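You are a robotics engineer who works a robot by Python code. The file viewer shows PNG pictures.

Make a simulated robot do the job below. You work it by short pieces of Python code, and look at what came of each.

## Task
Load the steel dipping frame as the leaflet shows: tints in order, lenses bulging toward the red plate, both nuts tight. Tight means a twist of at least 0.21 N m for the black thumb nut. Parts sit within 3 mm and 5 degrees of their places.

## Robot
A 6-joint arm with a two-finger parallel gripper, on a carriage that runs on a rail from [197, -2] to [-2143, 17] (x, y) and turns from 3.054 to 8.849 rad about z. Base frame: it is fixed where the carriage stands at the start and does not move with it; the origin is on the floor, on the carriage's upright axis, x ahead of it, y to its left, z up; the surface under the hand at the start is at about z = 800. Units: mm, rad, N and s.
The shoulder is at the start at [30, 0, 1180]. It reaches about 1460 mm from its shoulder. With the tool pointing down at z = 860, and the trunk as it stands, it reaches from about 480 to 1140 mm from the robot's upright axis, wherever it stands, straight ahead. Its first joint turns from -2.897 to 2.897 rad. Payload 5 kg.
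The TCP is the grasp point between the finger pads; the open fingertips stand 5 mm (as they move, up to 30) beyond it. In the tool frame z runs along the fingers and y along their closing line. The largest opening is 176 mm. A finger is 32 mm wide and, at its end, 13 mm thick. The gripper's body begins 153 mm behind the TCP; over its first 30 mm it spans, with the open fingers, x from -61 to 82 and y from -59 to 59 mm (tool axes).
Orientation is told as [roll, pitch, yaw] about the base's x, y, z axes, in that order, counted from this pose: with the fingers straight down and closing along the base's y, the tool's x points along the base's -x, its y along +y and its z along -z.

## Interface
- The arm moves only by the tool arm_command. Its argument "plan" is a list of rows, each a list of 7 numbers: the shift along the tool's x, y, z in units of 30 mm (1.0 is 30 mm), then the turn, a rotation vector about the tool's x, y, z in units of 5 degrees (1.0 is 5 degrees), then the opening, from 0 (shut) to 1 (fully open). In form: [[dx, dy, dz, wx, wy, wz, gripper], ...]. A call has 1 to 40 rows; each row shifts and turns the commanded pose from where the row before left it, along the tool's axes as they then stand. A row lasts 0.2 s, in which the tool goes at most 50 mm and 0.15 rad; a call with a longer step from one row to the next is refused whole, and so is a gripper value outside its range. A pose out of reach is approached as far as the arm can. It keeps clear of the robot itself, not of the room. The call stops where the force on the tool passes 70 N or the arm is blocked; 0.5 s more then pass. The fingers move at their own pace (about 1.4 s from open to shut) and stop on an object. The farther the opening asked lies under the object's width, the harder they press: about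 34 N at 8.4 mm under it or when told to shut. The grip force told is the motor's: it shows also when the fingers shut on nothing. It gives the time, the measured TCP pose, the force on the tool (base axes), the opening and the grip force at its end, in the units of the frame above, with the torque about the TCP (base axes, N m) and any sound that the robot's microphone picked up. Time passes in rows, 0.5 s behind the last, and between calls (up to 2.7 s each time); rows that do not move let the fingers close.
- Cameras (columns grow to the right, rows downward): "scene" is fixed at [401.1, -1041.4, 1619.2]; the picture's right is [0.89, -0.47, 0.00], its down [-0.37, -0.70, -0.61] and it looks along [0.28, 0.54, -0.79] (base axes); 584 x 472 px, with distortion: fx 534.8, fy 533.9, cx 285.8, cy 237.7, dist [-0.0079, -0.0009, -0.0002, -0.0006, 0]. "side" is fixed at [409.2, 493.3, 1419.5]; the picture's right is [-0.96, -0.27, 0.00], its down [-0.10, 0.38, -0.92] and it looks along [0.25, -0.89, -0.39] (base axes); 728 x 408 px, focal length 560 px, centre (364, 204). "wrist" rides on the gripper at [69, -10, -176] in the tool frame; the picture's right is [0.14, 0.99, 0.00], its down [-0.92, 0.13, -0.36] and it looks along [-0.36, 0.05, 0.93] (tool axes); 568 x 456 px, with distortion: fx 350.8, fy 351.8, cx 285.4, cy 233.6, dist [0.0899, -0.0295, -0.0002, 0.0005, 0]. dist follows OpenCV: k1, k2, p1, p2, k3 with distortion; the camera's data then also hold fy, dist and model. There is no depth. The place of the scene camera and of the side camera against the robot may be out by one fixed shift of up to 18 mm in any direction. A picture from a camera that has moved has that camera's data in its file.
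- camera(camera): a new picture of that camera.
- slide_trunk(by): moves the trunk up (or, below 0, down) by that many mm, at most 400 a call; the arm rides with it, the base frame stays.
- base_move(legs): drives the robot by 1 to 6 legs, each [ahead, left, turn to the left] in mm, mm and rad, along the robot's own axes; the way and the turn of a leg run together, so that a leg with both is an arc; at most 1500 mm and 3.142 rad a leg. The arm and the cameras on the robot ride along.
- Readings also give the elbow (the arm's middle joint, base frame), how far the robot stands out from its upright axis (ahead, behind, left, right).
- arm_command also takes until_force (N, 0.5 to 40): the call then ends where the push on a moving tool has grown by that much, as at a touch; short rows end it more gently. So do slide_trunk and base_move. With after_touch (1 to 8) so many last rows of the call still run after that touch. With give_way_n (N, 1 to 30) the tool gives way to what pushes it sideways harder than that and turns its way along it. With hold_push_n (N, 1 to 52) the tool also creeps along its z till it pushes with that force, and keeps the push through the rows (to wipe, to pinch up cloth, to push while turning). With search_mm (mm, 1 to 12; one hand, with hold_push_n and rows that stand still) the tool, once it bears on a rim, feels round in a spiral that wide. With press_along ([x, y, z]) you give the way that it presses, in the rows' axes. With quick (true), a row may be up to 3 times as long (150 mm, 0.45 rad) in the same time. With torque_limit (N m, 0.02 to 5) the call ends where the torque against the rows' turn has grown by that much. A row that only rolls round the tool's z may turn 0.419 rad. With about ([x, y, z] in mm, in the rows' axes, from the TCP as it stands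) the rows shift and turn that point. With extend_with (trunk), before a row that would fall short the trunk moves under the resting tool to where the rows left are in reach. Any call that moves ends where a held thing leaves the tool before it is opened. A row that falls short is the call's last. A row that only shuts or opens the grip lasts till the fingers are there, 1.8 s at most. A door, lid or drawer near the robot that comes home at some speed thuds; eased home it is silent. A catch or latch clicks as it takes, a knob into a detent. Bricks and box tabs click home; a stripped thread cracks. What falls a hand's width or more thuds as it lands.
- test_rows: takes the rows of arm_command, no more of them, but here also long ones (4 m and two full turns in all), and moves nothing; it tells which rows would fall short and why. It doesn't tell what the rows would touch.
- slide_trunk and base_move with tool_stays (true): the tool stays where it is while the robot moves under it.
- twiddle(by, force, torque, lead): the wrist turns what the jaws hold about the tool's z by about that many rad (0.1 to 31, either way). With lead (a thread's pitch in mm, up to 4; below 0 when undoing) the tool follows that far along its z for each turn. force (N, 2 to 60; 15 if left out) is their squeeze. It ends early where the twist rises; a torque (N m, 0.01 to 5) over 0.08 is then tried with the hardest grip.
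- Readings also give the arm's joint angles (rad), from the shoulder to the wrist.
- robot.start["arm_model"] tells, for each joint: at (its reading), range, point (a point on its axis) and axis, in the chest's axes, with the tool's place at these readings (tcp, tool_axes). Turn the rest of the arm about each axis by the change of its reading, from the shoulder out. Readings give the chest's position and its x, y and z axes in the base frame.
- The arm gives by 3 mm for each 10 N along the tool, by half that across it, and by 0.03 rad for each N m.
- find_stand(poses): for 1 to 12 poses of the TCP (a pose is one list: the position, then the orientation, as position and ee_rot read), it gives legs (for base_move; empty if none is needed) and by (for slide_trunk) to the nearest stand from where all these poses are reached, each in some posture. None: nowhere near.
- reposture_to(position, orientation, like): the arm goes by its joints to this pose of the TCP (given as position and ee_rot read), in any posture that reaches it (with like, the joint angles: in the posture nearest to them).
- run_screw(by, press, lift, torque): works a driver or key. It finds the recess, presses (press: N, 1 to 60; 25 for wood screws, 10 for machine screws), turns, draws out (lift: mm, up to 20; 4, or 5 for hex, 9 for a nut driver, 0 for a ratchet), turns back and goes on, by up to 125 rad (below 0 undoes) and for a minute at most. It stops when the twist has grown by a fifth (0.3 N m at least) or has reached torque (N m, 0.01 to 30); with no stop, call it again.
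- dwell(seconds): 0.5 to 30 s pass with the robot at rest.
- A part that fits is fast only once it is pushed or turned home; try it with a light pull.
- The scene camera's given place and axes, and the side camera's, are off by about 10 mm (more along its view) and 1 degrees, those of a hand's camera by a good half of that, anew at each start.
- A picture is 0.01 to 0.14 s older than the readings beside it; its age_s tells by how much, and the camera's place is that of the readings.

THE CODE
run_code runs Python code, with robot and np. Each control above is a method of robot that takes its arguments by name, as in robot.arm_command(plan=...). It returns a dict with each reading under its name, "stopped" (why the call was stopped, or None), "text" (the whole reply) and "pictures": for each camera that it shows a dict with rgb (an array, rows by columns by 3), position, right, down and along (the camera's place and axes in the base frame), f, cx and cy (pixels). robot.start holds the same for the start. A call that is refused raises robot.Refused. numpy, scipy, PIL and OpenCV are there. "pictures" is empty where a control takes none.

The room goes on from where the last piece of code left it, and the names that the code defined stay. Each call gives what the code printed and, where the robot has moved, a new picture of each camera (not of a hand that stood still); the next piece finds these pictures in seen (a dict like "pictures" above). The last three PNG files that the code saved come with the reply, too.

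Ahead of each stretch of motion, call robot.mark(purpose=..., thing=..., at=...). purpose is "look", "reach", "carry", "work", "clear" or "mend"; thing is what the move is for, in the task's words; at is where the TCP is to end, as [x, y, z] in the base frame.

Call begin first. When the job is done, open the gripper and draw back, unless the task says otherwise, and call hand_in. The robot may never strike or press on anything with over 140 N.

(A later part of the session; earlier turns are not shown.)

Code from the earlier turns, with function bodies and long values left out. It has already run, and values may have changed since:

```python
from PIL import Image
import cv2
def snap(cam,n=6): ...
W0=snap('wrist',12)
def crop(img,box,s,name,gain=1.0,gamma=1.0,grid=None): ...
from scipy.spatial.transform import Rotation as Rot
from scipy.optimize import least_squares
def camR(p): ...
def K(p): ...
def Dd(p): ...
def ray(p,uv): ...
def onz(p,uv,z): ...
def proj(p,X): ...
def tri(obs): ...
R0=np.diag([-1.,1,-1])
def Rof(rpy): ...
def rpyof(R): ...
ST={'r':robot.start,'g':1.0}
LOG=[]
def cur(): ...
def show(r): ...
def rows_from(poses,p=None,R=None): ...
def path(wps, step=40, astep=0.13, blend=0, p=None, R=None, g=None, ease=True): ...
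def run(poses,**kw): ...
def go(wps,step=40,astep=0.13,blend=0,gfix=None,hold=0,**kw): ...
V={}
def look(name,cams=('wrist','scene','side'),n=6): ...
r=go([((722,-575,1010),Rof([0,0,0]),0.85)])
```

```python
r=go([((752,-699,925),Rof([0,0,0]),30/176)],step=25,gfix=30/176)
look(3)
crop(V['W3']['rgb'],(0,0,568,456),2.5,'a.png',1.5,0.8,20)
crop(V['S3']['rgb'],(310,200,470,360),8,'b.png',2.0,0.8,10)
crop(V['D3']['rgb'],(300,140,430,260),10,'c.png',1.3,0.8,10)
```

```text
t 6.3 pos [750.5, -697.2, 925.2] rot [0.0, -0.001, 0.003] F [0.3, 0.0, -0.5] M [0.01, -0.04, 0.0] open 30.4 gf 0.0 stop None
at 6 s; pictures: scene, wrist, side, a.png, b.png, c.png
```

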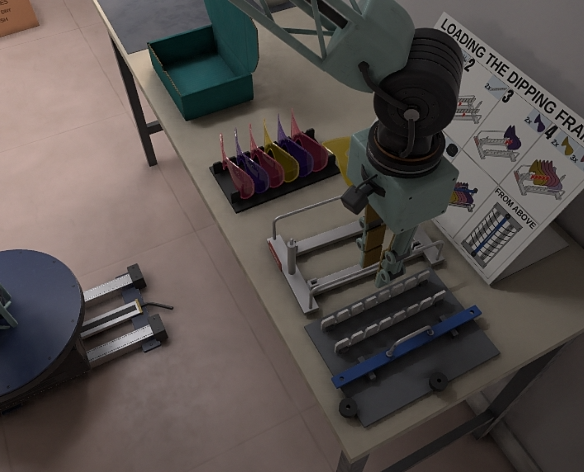

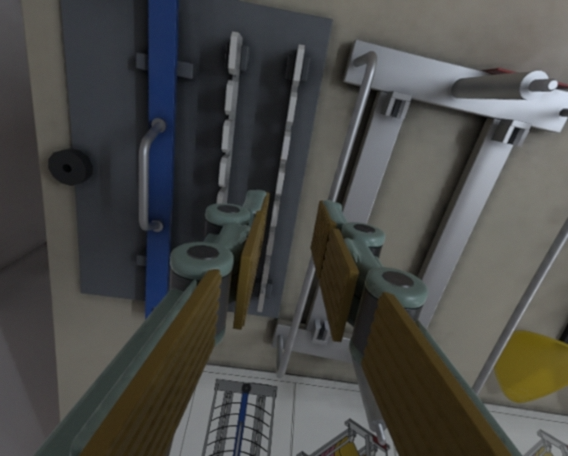

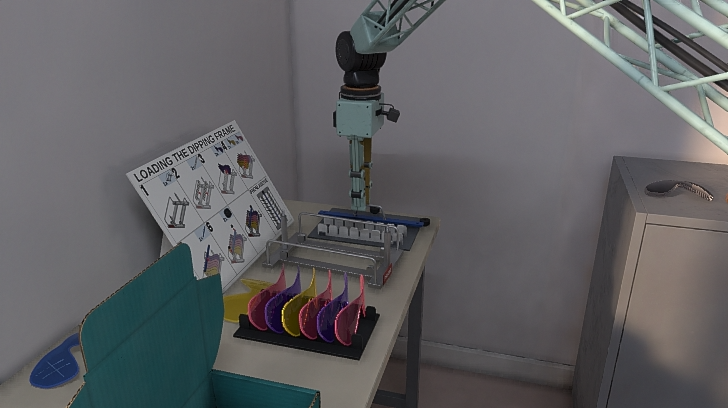

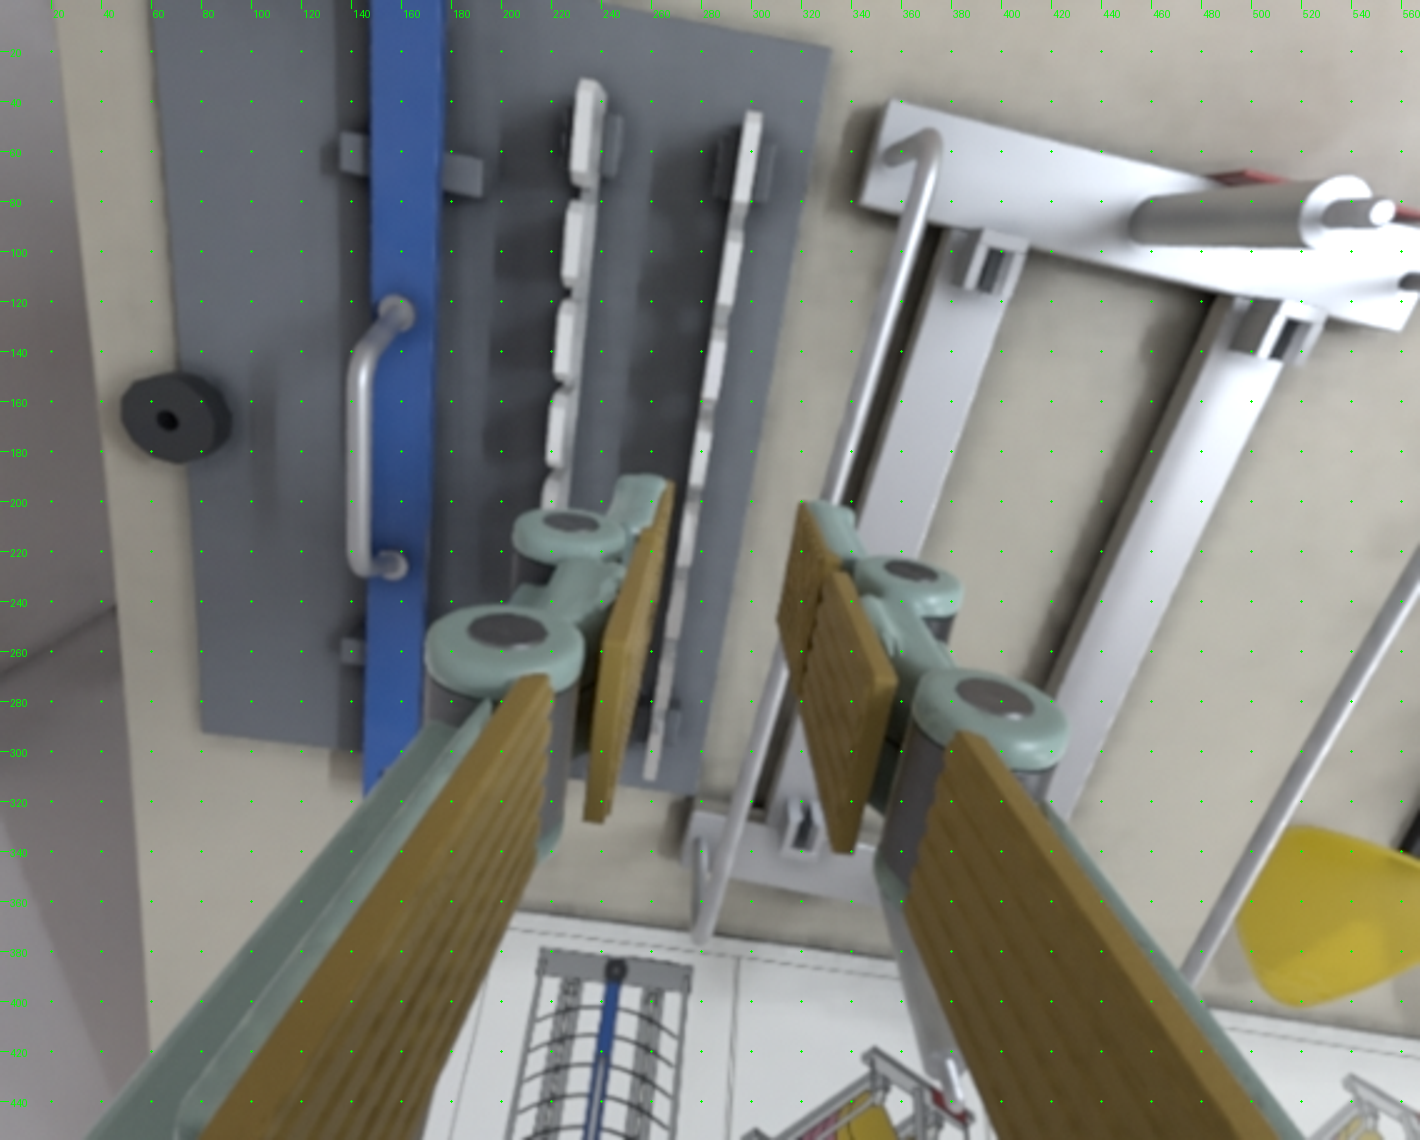

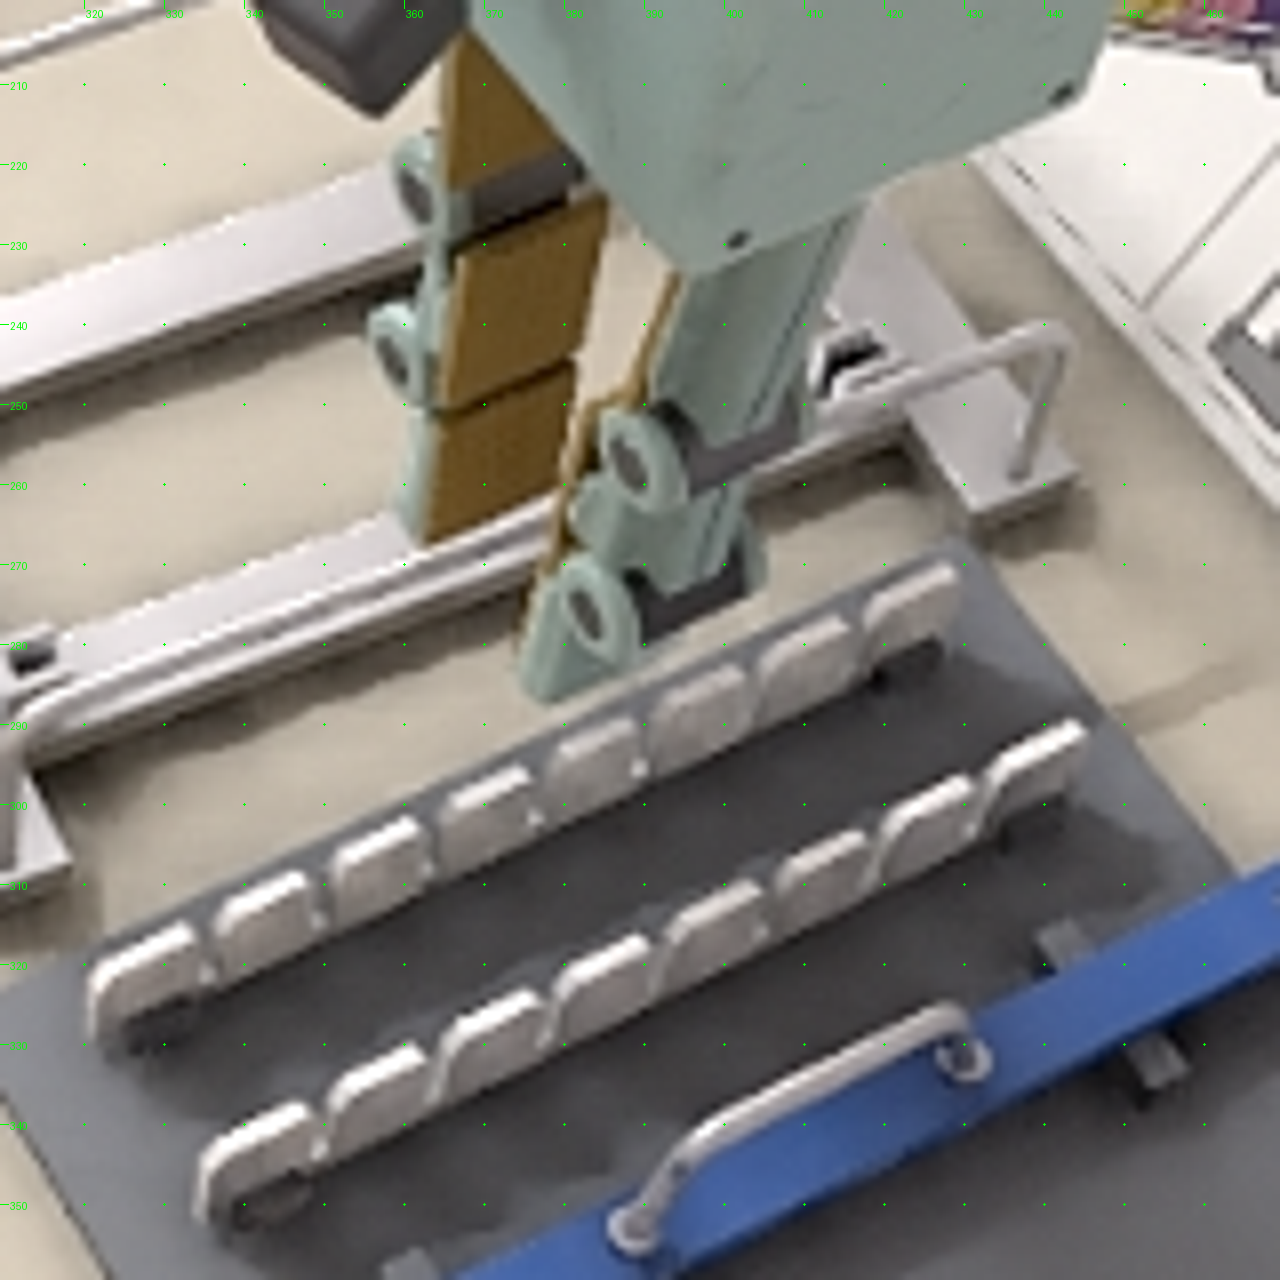

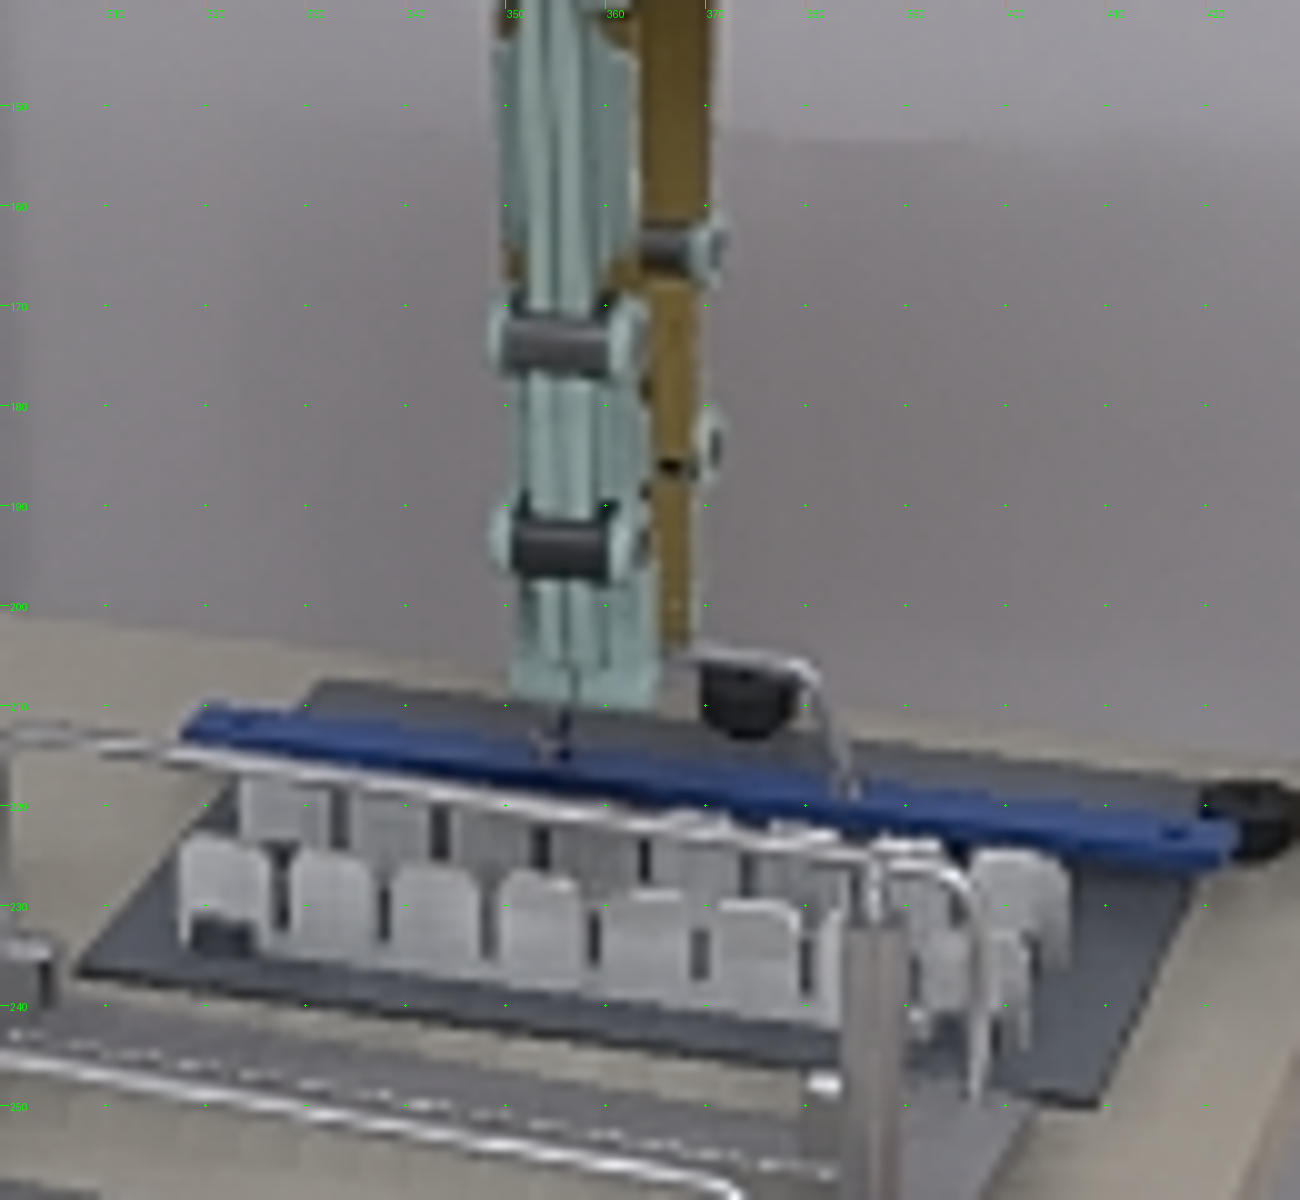

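```python
crop(V['W3']['rgb'],(320,0,568,160),6,'a.png',1.5,0.9,10)
crop(V['W3']['rgb'],(200,170,370,400),6.5,'b.png',2.0,0.9,10)
crop(V['W3']['rgb'],(40,0,320,310),4.8,'c.png',2.2,0.9,10)
```

```text
at 6 s; pictures: a.png, b.png, c.png
```

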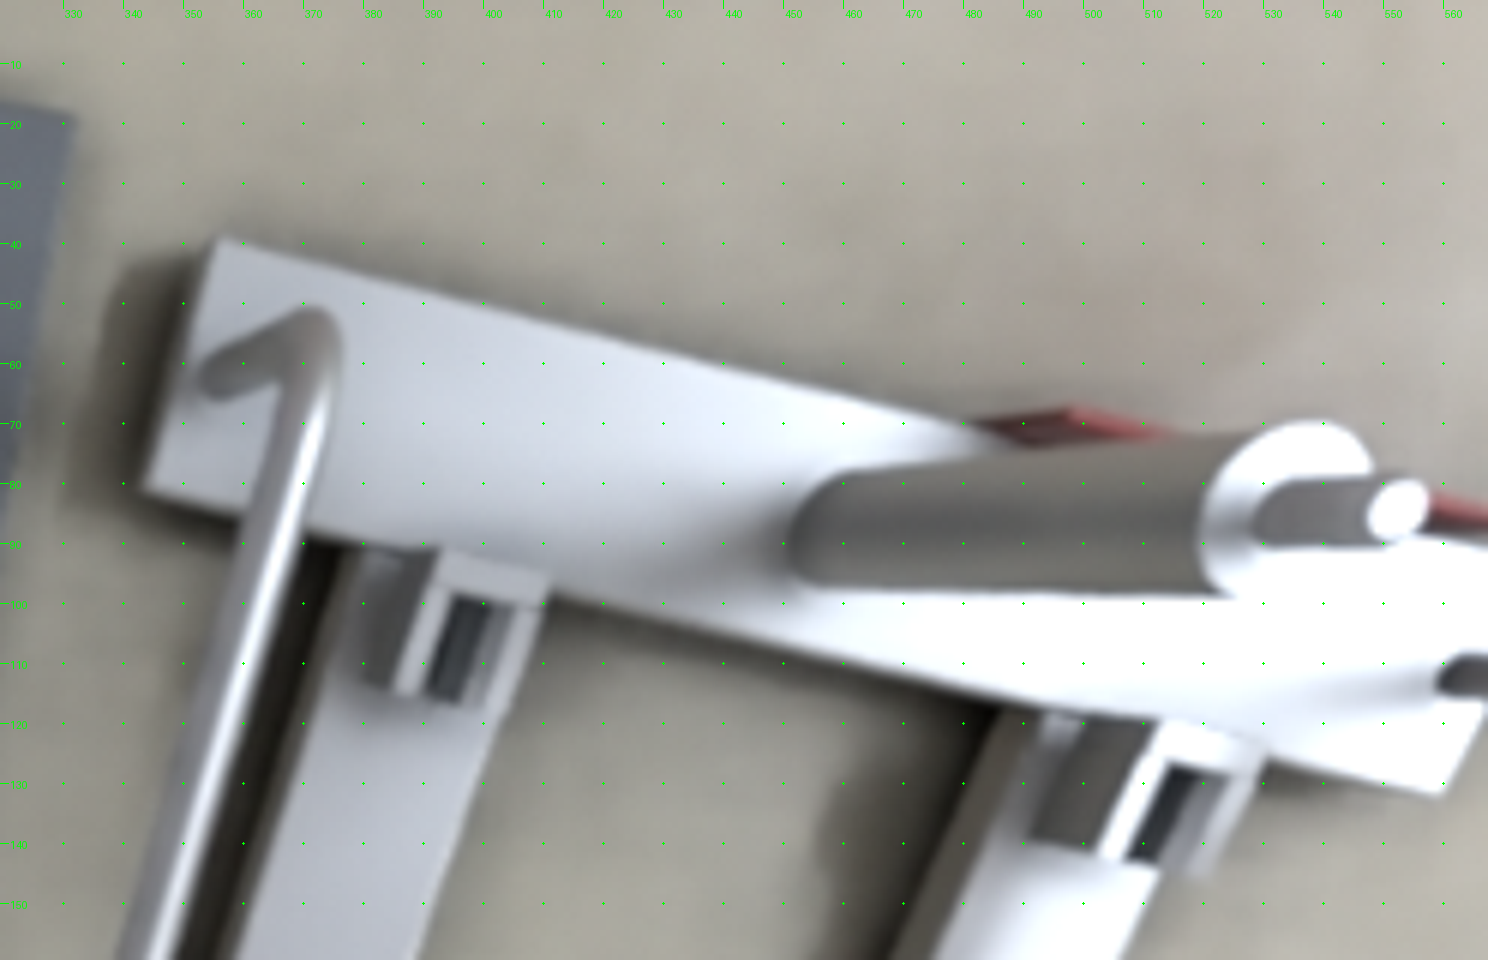

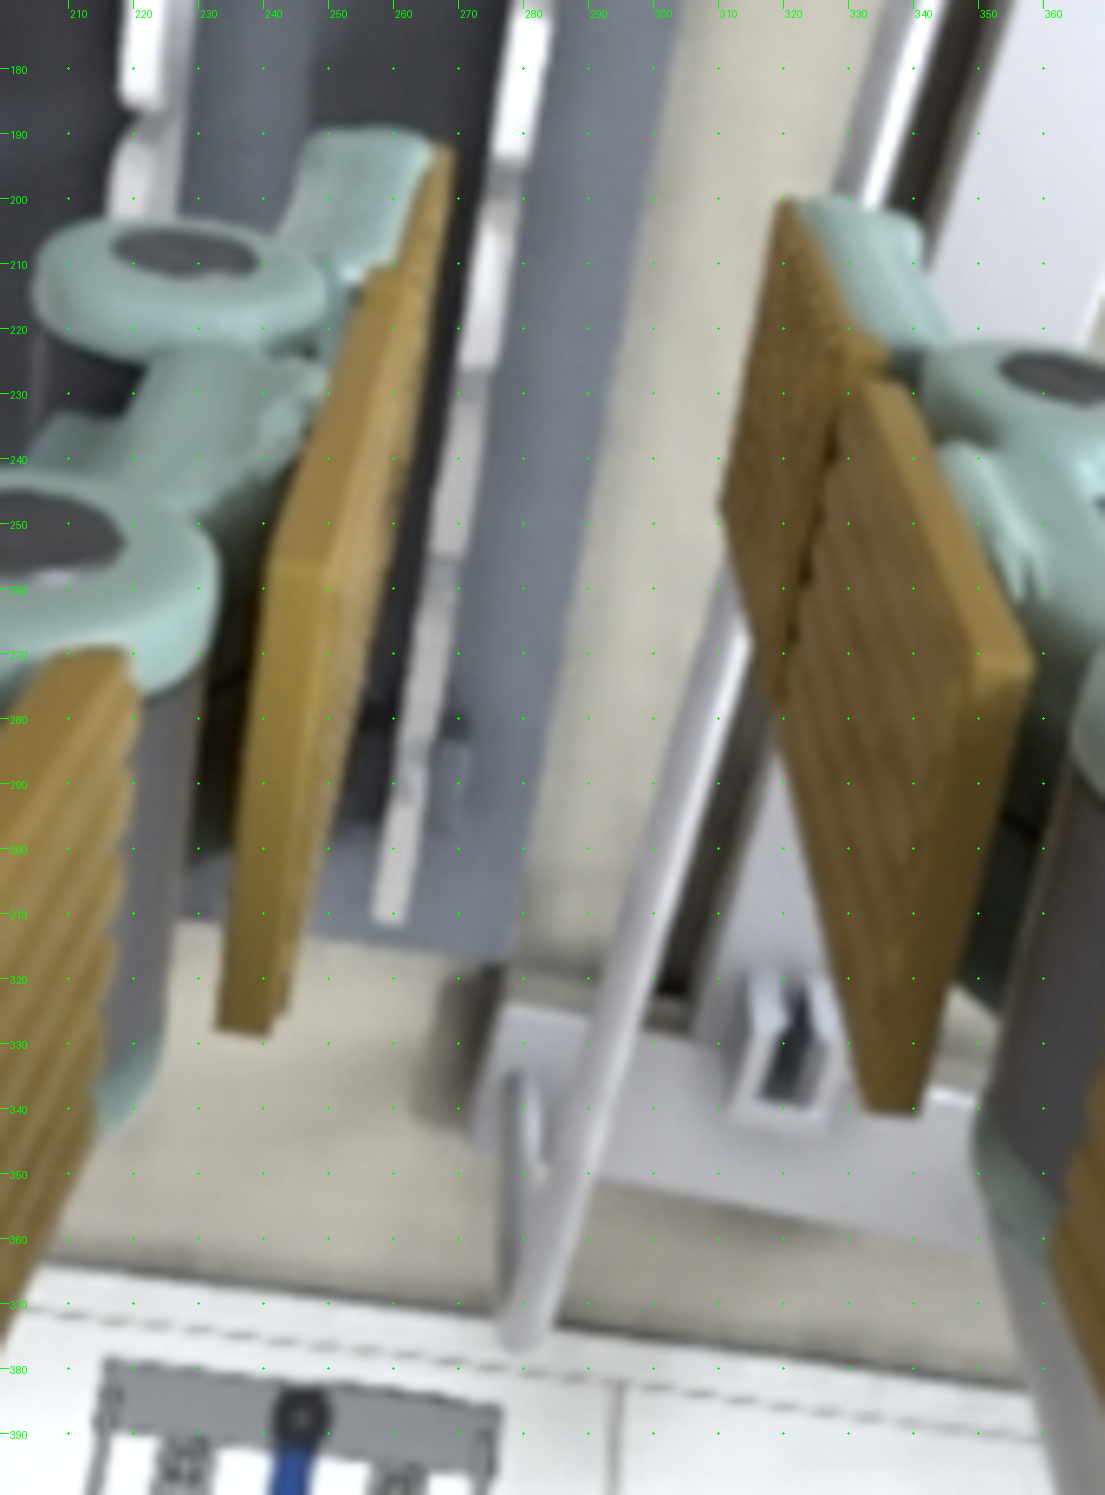

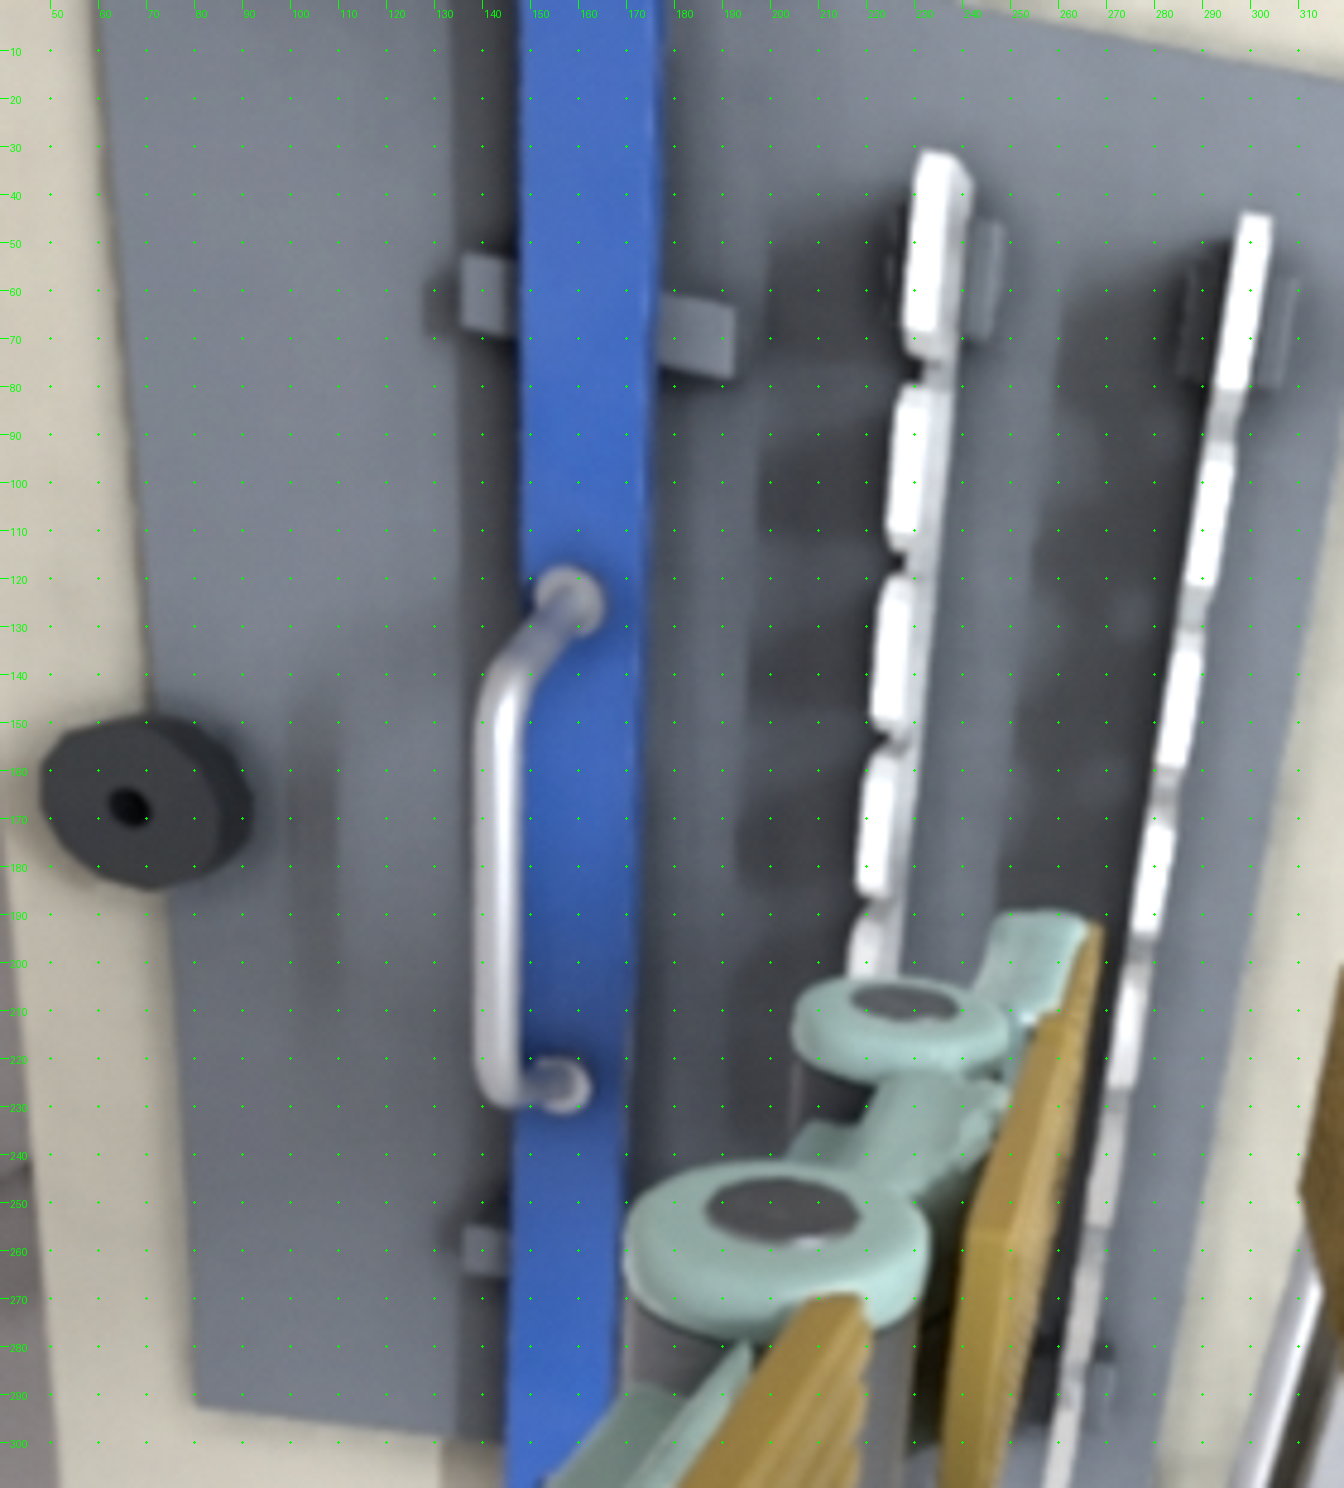

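```python
crop(V['W1']['rgb'],(30,260,250,380),7,'a.png',1.7,0.9,10)
crop(V['W1']['rgb'],(245,120,475,365),6,'b.png',1.7,0.9,10)
crop(V['W2']['rgb'],(20,0,200,280),5.3,'c.png',1.7,0.9,10)
```

```text
at 6 s; pictures: a.png, b.png, c.png
```

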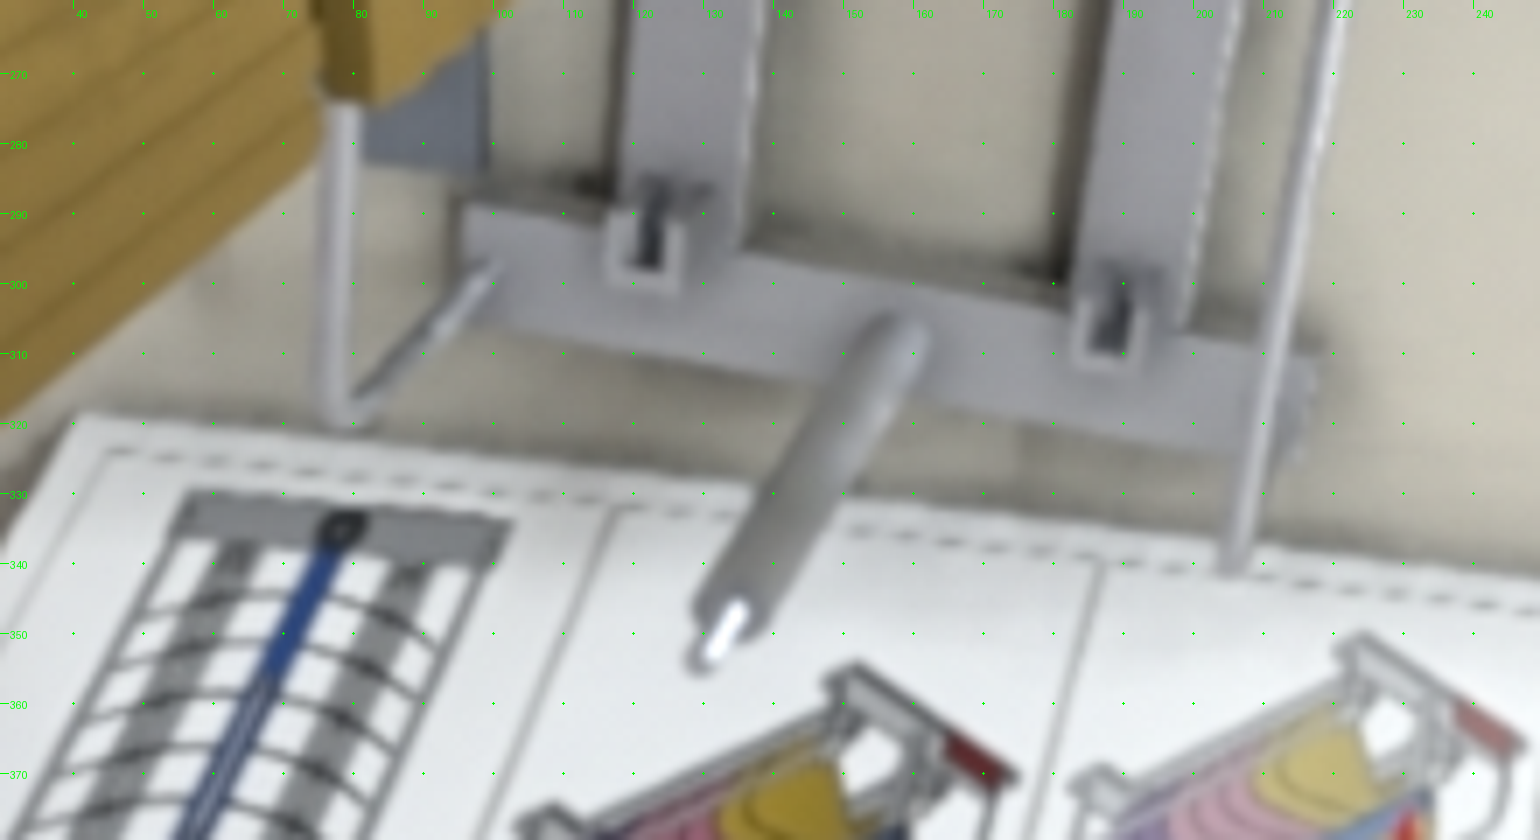

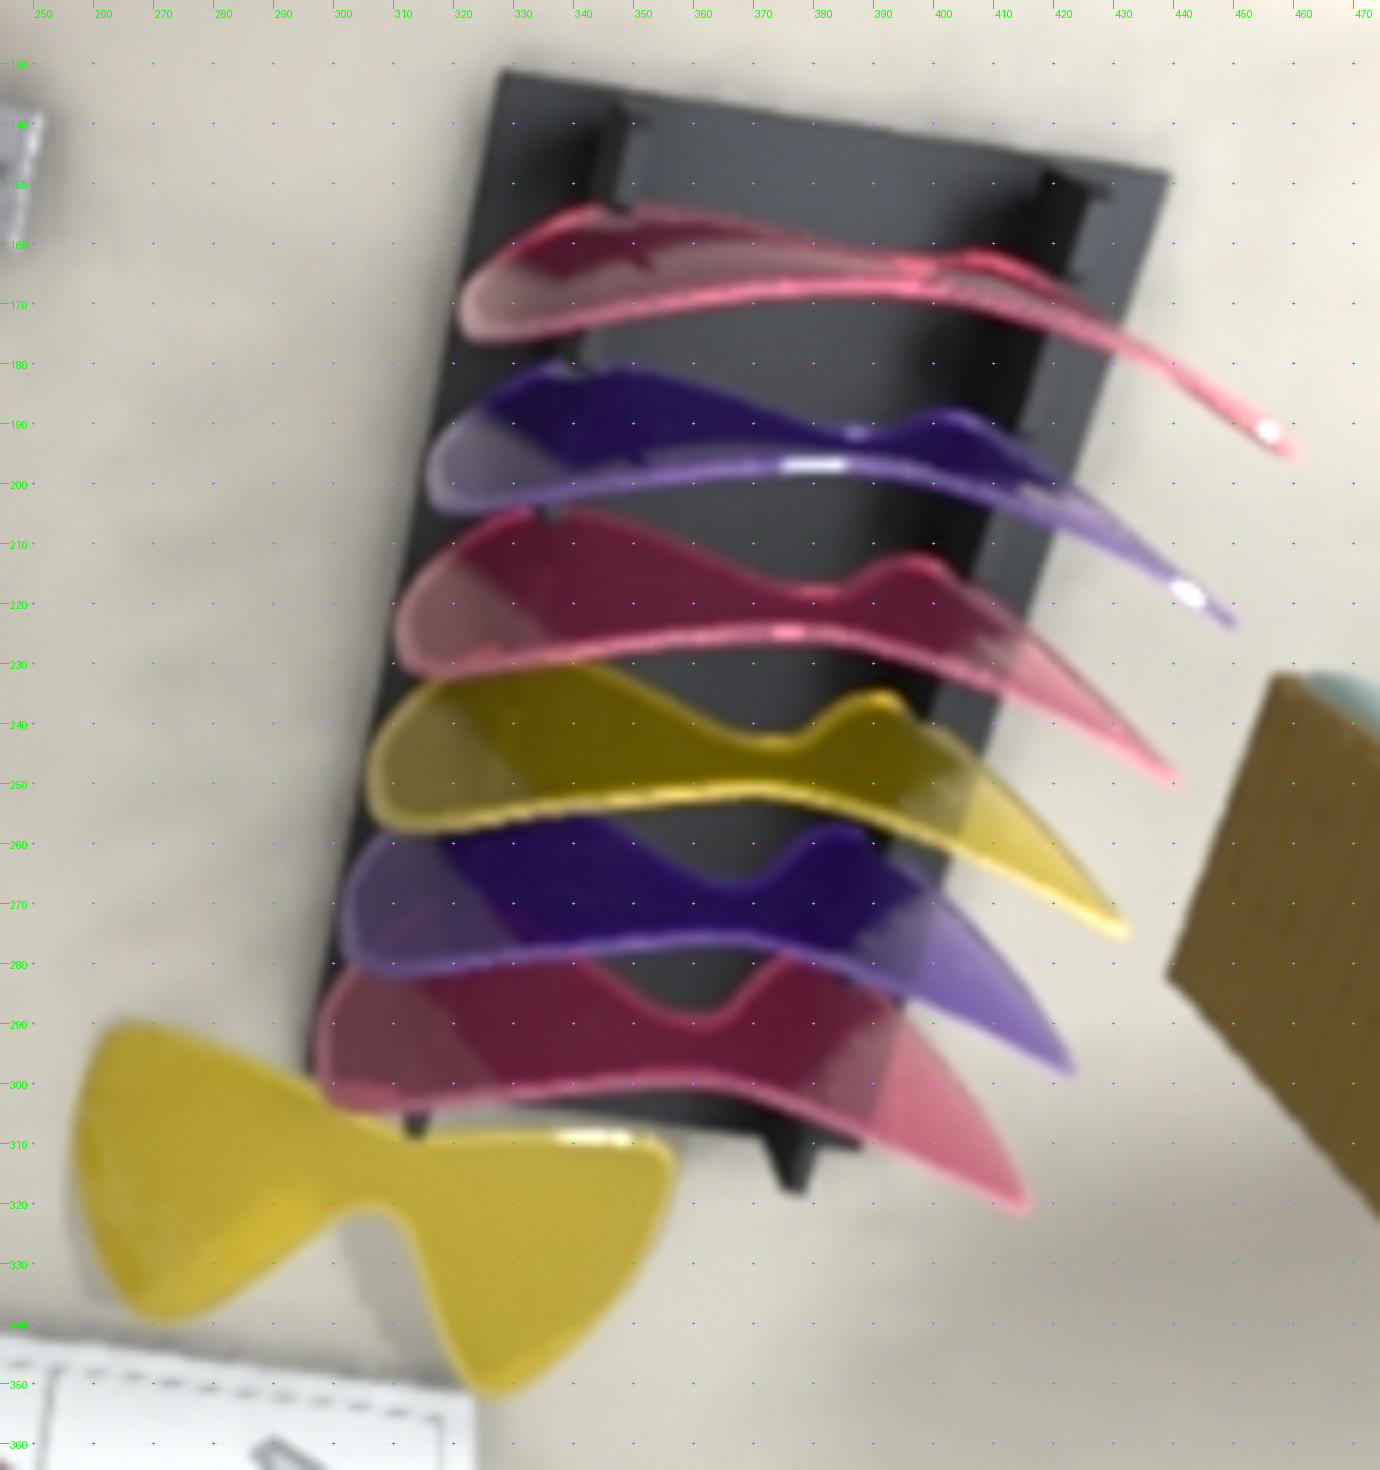

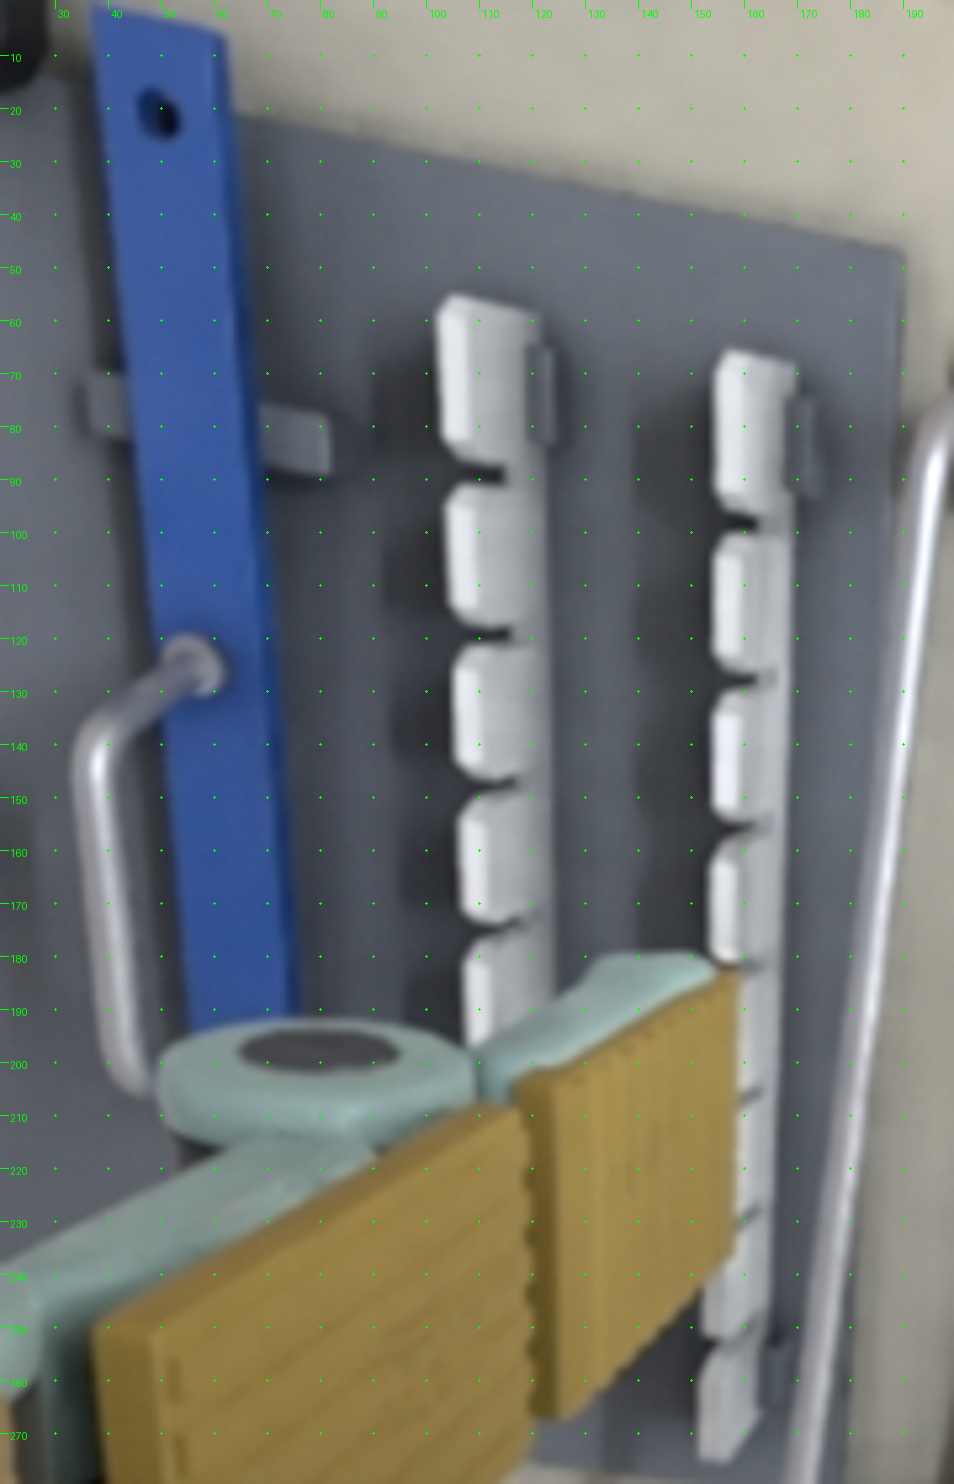

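```python
OBS={
'T1':{'W1':(90.0,88.1),'W2':(190.0,46.7),'W3':(332.7,18.8),'S0':(303.6,326.5),'D0':(409,249.5)},
'T2':{'W1':(98.7,284.1),'W3':(278,317.7),'S0':(429,266.5),'D0':(307,236.3)},
'T3':{'W3':(80.3,292.6),'S0':(499.5,352.3),'D0':(331.3,207.5)},
'F1':{'W1':(103.3,102.2),'W2':(206.6,61.2),'W3':(355.8,39),'S0':(304.2,312.8)},
'F2':{'W1':(102.6,125.8),'W2':(202.4,92.6),'W3':(343.2,81),'S0':(318.5,307.1)},
'F3':{'W1':(251.5,138),'W2':(377.4,106.4),'S0':(266.3,239),'D0':(380.5,285)},
'F4':{'W1':(247.2,161.4),'W2':(369.1,134.6),'W3':(559.7,132.3),'S0':(279,234.3),'D0':(367.5,282.7)},
'F5':{'W1':(95.9,288.5),'W2':(175.9,287.4),'W3':(276.9,323.8),'S0':(431.4,263.5)},
'F6':{'W1':(218.4,310.1),'W2':(312.6,314.2),'S0':(383.8,198.5),'D0':(272,264)},
'F7':{'S0':(444.4,258.1),'W3':(271.8,347.2)},
'SN':{'W2':(292.8,103.2),'W3':(552.5,84.5),'S0':(291.3,239),'D0':(386.8,225.5)},
'SF':{'W1':(129.8,353.8),'W2':(233.2,365.6),'S0':(423,193),'D0':(282.3,209.5)},
'N2':{'W3':(66.4,167.6),'S0':(438.5,380)},
'BH1':{'W2':(49.3,20.9),'S0':(341.3,378),'D0':(417,222.8)},
'R1':{'S0':(208.6,167.2),'D0':(359,358),'W0':(289.2,196),'W1':(439.8,148.5)},
'R2':{'S0':(236,212),'D0':(379,314),'W0':(191,180.6),'W1':(327.9,131),'W2':(471.5,96)},
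'R3':{'W0':(266.2,334.5),'W1':(388.2,311.3),'D0':(232.5,335)},
'L1':{'S0':(361.5,139.7),'W1':(323.5,351.5),'W2':(429.5,363.3),'W0':(213,371)},
'L2':{'S0':(489,284.5),'W1':(41,318.5),'W2':(110,321.5),'D0':(293.5,220)},
'L3':{'S0':(443.5,11),'D0':(126,174)},
}
# pad tip corners: (view, sx, sy, uv)
FING=[('W3',1,-1,(269.5,192.3)),('W3',1,1,(319.2,200)),('W3',-1,1,(310,248)),
('W1',1,1,(456.5,231.7)),('W1',-1,1,(438.7,282.3)),('W1',1,-1,(126.3,183)),('W1',-1,-1,(126.5,241)),
('W2',1,-1,(158.9,182)),('W2',-1,-1,(157.8,236.5)),('W2',1,1,(426.5,221.5)),('W2',-1,1,(410.5,272)),
('S3',1,1,(362.4,267.4)),('D3',1,-1,(368.3,203.5))]
for k in ['W0','W1','W2','W3']:
    v=V[k]; print(k,v['tR'].T@(v['position']-v['tp']),Rot.from_matrix(v['tR'].T@camR(v)).as_rotvec()*1000)
CAL={'wrist':np.zeros(6),'scene':np.zeros(6),'side':np.zeros(6)}
DV={}
def corr(v,c,dv=None):
    R=camR(v); q=dict(v); p=np.array(v['position'])+R@c[:3]; R=R@Rot.from_rotvec(c[3:]/1000).as_matrix()
    if dv is not None:
        Q=Rot.from_rotvec(dv[3:]/1000).as_matrix(); p=v['tp']+Q@(p-v['tp'])+dv[:3]; R=Q@R
    q['position']=p; q['right'],q['down'],q['along']=R.T; return q
def C(k): return corr(V[k],CAL[V[k]['cam']],DV.get(k))
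PT={}
def BA(verbose=True,sp=0.4,sr=1.0):
    names=list(OBS); views=sorted({k for o in OBS.values() for k in o}|{f[0] for f in FING})
    wv=[k for k in views if k[0]=='W']; fz=sorted({f[0][1:] for f in FING})
    X0=np.array([tri([(C(k),uv) for k,uv in OBS[n].items()])[0] for n in names])
    per={k:([i for i,n in enumerate(names) if k in OBS[n]],np.array([OBS[n][k] for n in names if k in OBS[n]]),np.array([0.3 if n.startswith('a_') else 0.5 for n in names if k in OBS[n]])) for k in views}
    n0=18+6*len(wv); n1=n0+2+len(fz)
    def un(x):
        cal={'wrist':x[:6],'scene':x[6:12],'side':x[12:18]}; dv={k:x[18+6*i:24+6*i] for i,k in enumerate(wv)}
        return cal,dv,x[n0:n1],x[n1:].reshape(-1,3)
    def res(x,det=False):
        cal,dv,fp,X=un(x); out=[];D={}
        for k in views:
            idx,uv,sg=per[k]
            if len(idx):
                e=np.atleast_2d(proj(corr(V[k],cal[V[k]['cam']],dv.get(k)),X[idx]))-uv; out.append((e/sg[:,None]).ravel())
                D[k]={names[i]:ee for i,ee in zip(idx,e)}
        fe=[]
        for k,sx,sy,uv in FING:
            v=V[k]; P_=v['tp']+v['tR']@np.array([sx*fp[0],sy*(v['open']/2+fp[1]),fp[2+fz.index(k[1:])]])
            e=proj(corr(v,cal[v['cam']]),P_)-uv; out.append(e/0.7); fe.append(e)
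        out+= [cal['wrist']/np.r_[5,5,5,10,10,10],cal['scene']/20,cal['side']/20,[(fp[0]-16)/2,fp[1]/1.0]]
        out+=[dv[k]/np.r_[sp,sp,sp,sr,sr,sr] for k in wv]
        return (D,fe) if det else np.concatenate(out)
    x0=np.r_[CAL['wrist'],CAL['scene'],CAL['side'],np.concatenate([DV.get(k,np.zeros(6)) for k in wv]),16,0,[20]*len(fz),X0.ravel()]
    s=least_squares(res,x0,loss='soft_l1',f_scale=1.5,max_nfev=60)
    cal,dv,fp,X=un(s.x); CAL.update(cal); DV.update(dv); PT.update(dict(zip(names,X)))
    sd=np.sqrt(np.diag(np.linalg.inv(s.jac.T@s.jac)))
    print('cal',cal,'sd wrist',sd[:6]); print('dv',dv); print('finger',fp,fz)
    D,fe=res(s.x,True)
    for k in D: print(k,len(D[k]),'rms',np.sqrt(np.mean([e@e for e in D[k].values()])).round(2),{n:e for n,e in D[k].items() if e@e>1})
    print('fe',np.array(fe).T)
    if verbose:
        for n in names:
            if not n.startswith('a_'): print(n,PT[n])
BA()
```

```text
W0 [  68.37   -8.43 -174.54] [-303.72 -266.69 1414.42]
W1 [  67.48   -8.12 -176.04] [-304.74 -267.   1414.47]
W2 [  67.78   -8.56 -175.94] [-304.96 -266.94 1413.36]
W3 [  69.25   -9.49 -176.77] [-303.94 -267.76 1412.14]
cal {'wrist': array([ -4.08,  -2.83,  -2.26,  -4.74,   2.32, -10.35]), 'scene': array([ 11.32,   3.37,   6.36, -16.43,  -6.35,   4.65]), 'side': array([-2.63,  4.97, 10.5 ,  8.72,  1.35,  0.88])} sd wrist [0.58 1.98 4.71 3.97 2.46 1.7 ]
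dv {'W0': array([ 0.18,  0.19,  0.02,  0.35, -0.28,  0.26]), 'W1': array([-0.05,  0.11, -0.08,  0.16, -0.19,  0.36]), 'W2': array([-0.72, -0.84,  0.2 , -0.75,  0.25,  0.12]), 'W3': array([ 0.39,  0.1 , -0.37,  0.18,  0.24, -0.53])}
finger [15.98 -0.46  1.23 11.   28.28] ['1', '2', '3']
D0 14 rms 0.38 {}
S0 19 rms 0.35 {}
W0 4 rms 0.28 {}
W1 14 rms 0.35 {}
W2 13 rms 0.34 {}
W3 10 rms 0.24 {}
fe [[ 2.18  0.53  0.44  0.47 -0.29 -1.26 -0.29 -0.02  0.18 -0.35 -0.4   0.14 -0.38]
 [ 0.96  0.41  0.06 -1.22  0.3  -0.61 -1.12  0.51  0.42  0.19 -0.06  1.38  1.07]]
T1 [ 626.69 -686.24  803.53]
T2 [ 885.16 -688.14  805.35]
T3 [ 884.21 -877.65  806.11]
F1 [ 637.53 -668.18  812.59]
F2 [ 664.75 -670.82  812.  ]
F3 [ 650.81 -497.61  810.52]
F4 [ 678.17 -499.38  811.04]
F5 [ 887.75 -688.59  812.67]
F6 [ 900.94 -517.64  811.89]
F7 [ 915.89 -689.78  812.85]
SN [ 657.77 -583.52  908.41]
SF [ 908.17 -603.53  908.1 ]
N2 [ 760.38 -872.57  822.6 ]
BH1 [ 629.74 -800.57  824.02]
R1 [ 630.45 -266.72  802.77]
R2 [ 629.58 -406.21  802.19]
R3 [ 869.76 -268.52  803.46]
L1 [ 955.92 -349.67  804.95]
L2 [ 953.38 -769.45  805.83]
L3 [1106.12 -349.46 1063.17]
at 6 s; pictures: none, as the robot has not moved
```

```python
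cm={'W0':(569.3,-278,1112.9),'W1':(665,-449.5,1074.8),'W2':(721.7,-573.9,1009.9),'W3':(750.4,-697.7,924.2)}
for k in cm: print(k,V[k]['position']-cm[k],V[k]['tp']-cm[k])
print([robot.camera(camera='wrist')['pictures']['wrist']['position'] for i in range(3)],seen['wrist']['position'])
print(robot.start['pictures']['wrist']['position'],W0['position'],V['W0']['position'])
from scipy.ndimage import map_coordinates, gaussian_filter
def sample(v,X):
    sh=X.shape[:-1]; uv=np.atleast_2d(proj(v,X.reshape(-1,3)))
    a=np.asarray(v['rgb'],float)
    out=np.stack([map_coordinates(a[...,c],[uv[:,1],uv[:,0]],order=3,cval=0) for c in range(3)],-1)
    Y=(X.reshape(-1,3)-v['position'])@camR(v)
    out[(Y[:,2]<=0)|(np.hypot(Y[:,0],Y[:,1])>1.25*Y[:,2])]=0
    return out.reshape(*sh,3)
def plane(v,o,e1,e2,r1,r2,res):
    a=np.arange(r1[0],r1[1],res); b=np.arange(r2[0],r2[1],res)
    X=np.array(o,float)+a[None,:,None]*np.array(e1,float)+b[:,None,None]*np.array(e2,float)
    return sample(v,X)
def leafmatch(keys):
    e1=PT['L2']-PT['L1']; e1/=np.linalg.norm(e1); e2=PT['L1']-PT['L3']; e2-=e1*(e1@e2); e2/=np.linalg.norm(e2); o=PT['L3']
    ims={k:plane(C(k),o,e1,e2,(0,420),(0,300),0.5) for k in keys}
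    def prep(a,k):
        g=np.log(np.clip(a,1,None)+10); return (gaussian_filter(g,(2.5,2.5,0))-gaussian_filter(g,(12,12,0))).astype(np.float32)
    G={k:prep(a,k) for k,a in ims.items()}
    pts=cv2.goodFeaturesToTrack(G['S0'].mean(-1),70,0.01,55,blockSize=31,mask=(cv2.erode((ims['S0'].sum(-1)>0).astype(np.uint8),np.ones((90,90),np.uint8),borderValue=0)))[:,0].astype(int)
    for n in [n for n in OBS if n.startswith('a_')]: del OBS[n]
    h=32;m=10
    for i,(x,y) in enumerate(pts):
        T=G['S0'][y-h:y+h+1,x-h:x+h+1]; ob={}
        for k in keys:
            sl=np.s_[y-h-m:y+h+m+1,x-h-m:x+h+m+1]
            if (ims[k][sl].sum(-1)==0).any() or G[k][sl].shape[:2]!=(2*(h+m)+1,)*2: continue
            c=cv2.matchTemplate(G[k][sl],T,cv2.TM_CCOEFF_NORMED); j,l=np.unravel_index(c.argmax(),c.shape)
            if c.max()<0.93 or min(j,l)==0 or max(j,l)==2*m: continue
            dx=l-m+0.5*(c[j,l-1]-c[j,l+1])/(c[j,l-1]-2*c[j,l]+c[j,l+1]); dy=j-m+0.5*(c[j-1,l]-c[j+1,l])/(c[j-1,l]-2*c[j,l]+c[j+1,l])
            ob[k]=tuple(proj(C(k),o+e1*(x+dx)*0.5+e2*(y+dy)*0.5))
        if len(ob)>=2: OBS['a_%d'%i]=ob
    return ims
ims=leafmatch(['S0','D0','W0','W1','W2','W3'])
BA()
Image.fromarray(np.clip(np.vstack([np.hstack([ims['S0'],ims['D0']]),np.hstack([ims['W1'],ims['W2']])])*1.6,0,255).astype(np.uint8)).save('a.png')
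```

```text
W0 [-68.2  -9.1 174.8] [ 0.  -0.5  0.2]
W1 [-67.   -9.4 176.2] [ 0.3 -1.1  0.1]
W2 [-66.  -10.1 176.8] [ 1.6 -1.3  0.8]
W3 [-69.3  -9.2 177.7] [0.1 0.5 1. ]
[array([ 681.1, -706.9, 1101.9]), array([ 681.1, -706.9, 1101.9]), array([ 681.1, -706.9, 1101.9])] [ 681.1 -706.9 1101.9]
[ 501.1 -287.1 1287.7] [ 501.1 -287.1 1287.7] [ 501.1 -287.1 1287.7]
cal {'wrist': array([ -4.09,  -2.94,  -2.3 ,  -5.3 ,   2.34, -10.39]), 'scene': array([  9.88,   6.26,   6.27, -13.34,  -4.75,   4.41]), 'side': array([-1.5 ,  3.44,  9.5 ,  7.62,  0.34,  1.38])} sd wrist [0.46 1.98 4.71 3.83 1.9  1.68]
dv {'W0': array([ 0.17,  0.18,  0.11,  0.07, -0.52,  0.34]), 'W1': array([-0.02,  0.15, -0.26,  0.23,  0.21,  0.57]), 'W2': array([-0.8 , -0.79,  0.26, -0.59,  0.14,  0.08]), 'W3': array([ 0.38,  0.08, -0.32,  0.27,  0.16, -0.8 ])}
finger [15.98 -0.45  1.2  10.97 28.25] ['1', '2', '3']
D0 36 rms 0.26 {'F6': array([0.71, 0.79])}
S0 52 rms 0.23 {}
W0 14 rms 0.16 {}
W1 33 rms 0.25 {}
W2 29 rms 0.23 {}
W3 11 rms 0.23 {}
fe [[ 2.18  0.54  0.44  0.47 -0.31 -1.26 -0.28 -0.02  0.18 -0.34 -0.41  0.17 -0.29]
 [ 0.95  0.4   0.05 -1.21  0.31 -0.6  -1.12  0.51  0.42  0.2  -0.06  1.23  1.08]]
T1 [ 626.75 -686.2   803.39]
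T2 [ 885.47 -688.11  805.15]
T3 [ 884.41 -877.81  805.97]
F1 [ 637.57 -668.13  812.39]
F2 [ 664.82 -670.77  811.8 ]
F3 [ 650.87 -497.54  810.66]
F4 [ 678.26 -499.31  811.07]
F5 [ 888.05 -688.57  812.46]
F6 [ 901.18 -517.51  811.88]
F7 [ 916.11 -689.81  812.88]
SN [ 657.77 -583.47  908.38]
SF [ 908.4  -603.46  907.99]
N2 [ 760.4  -872.68  822.47]
BH1 [ 629.75 -800.62  823.76]
R1 [ 630.55 -266.76  803.06]
R2 [ 629.66 -406.21  802.46]
R3 [ 869.92 -268.49  803.61]
L1 [ 955.9  -349.66  805.48]
L2 [ 953.74 -769.48  805.58]
L3 [1106.58 -349.42 1064.  ]
at 6 s; pictures: a.png
```

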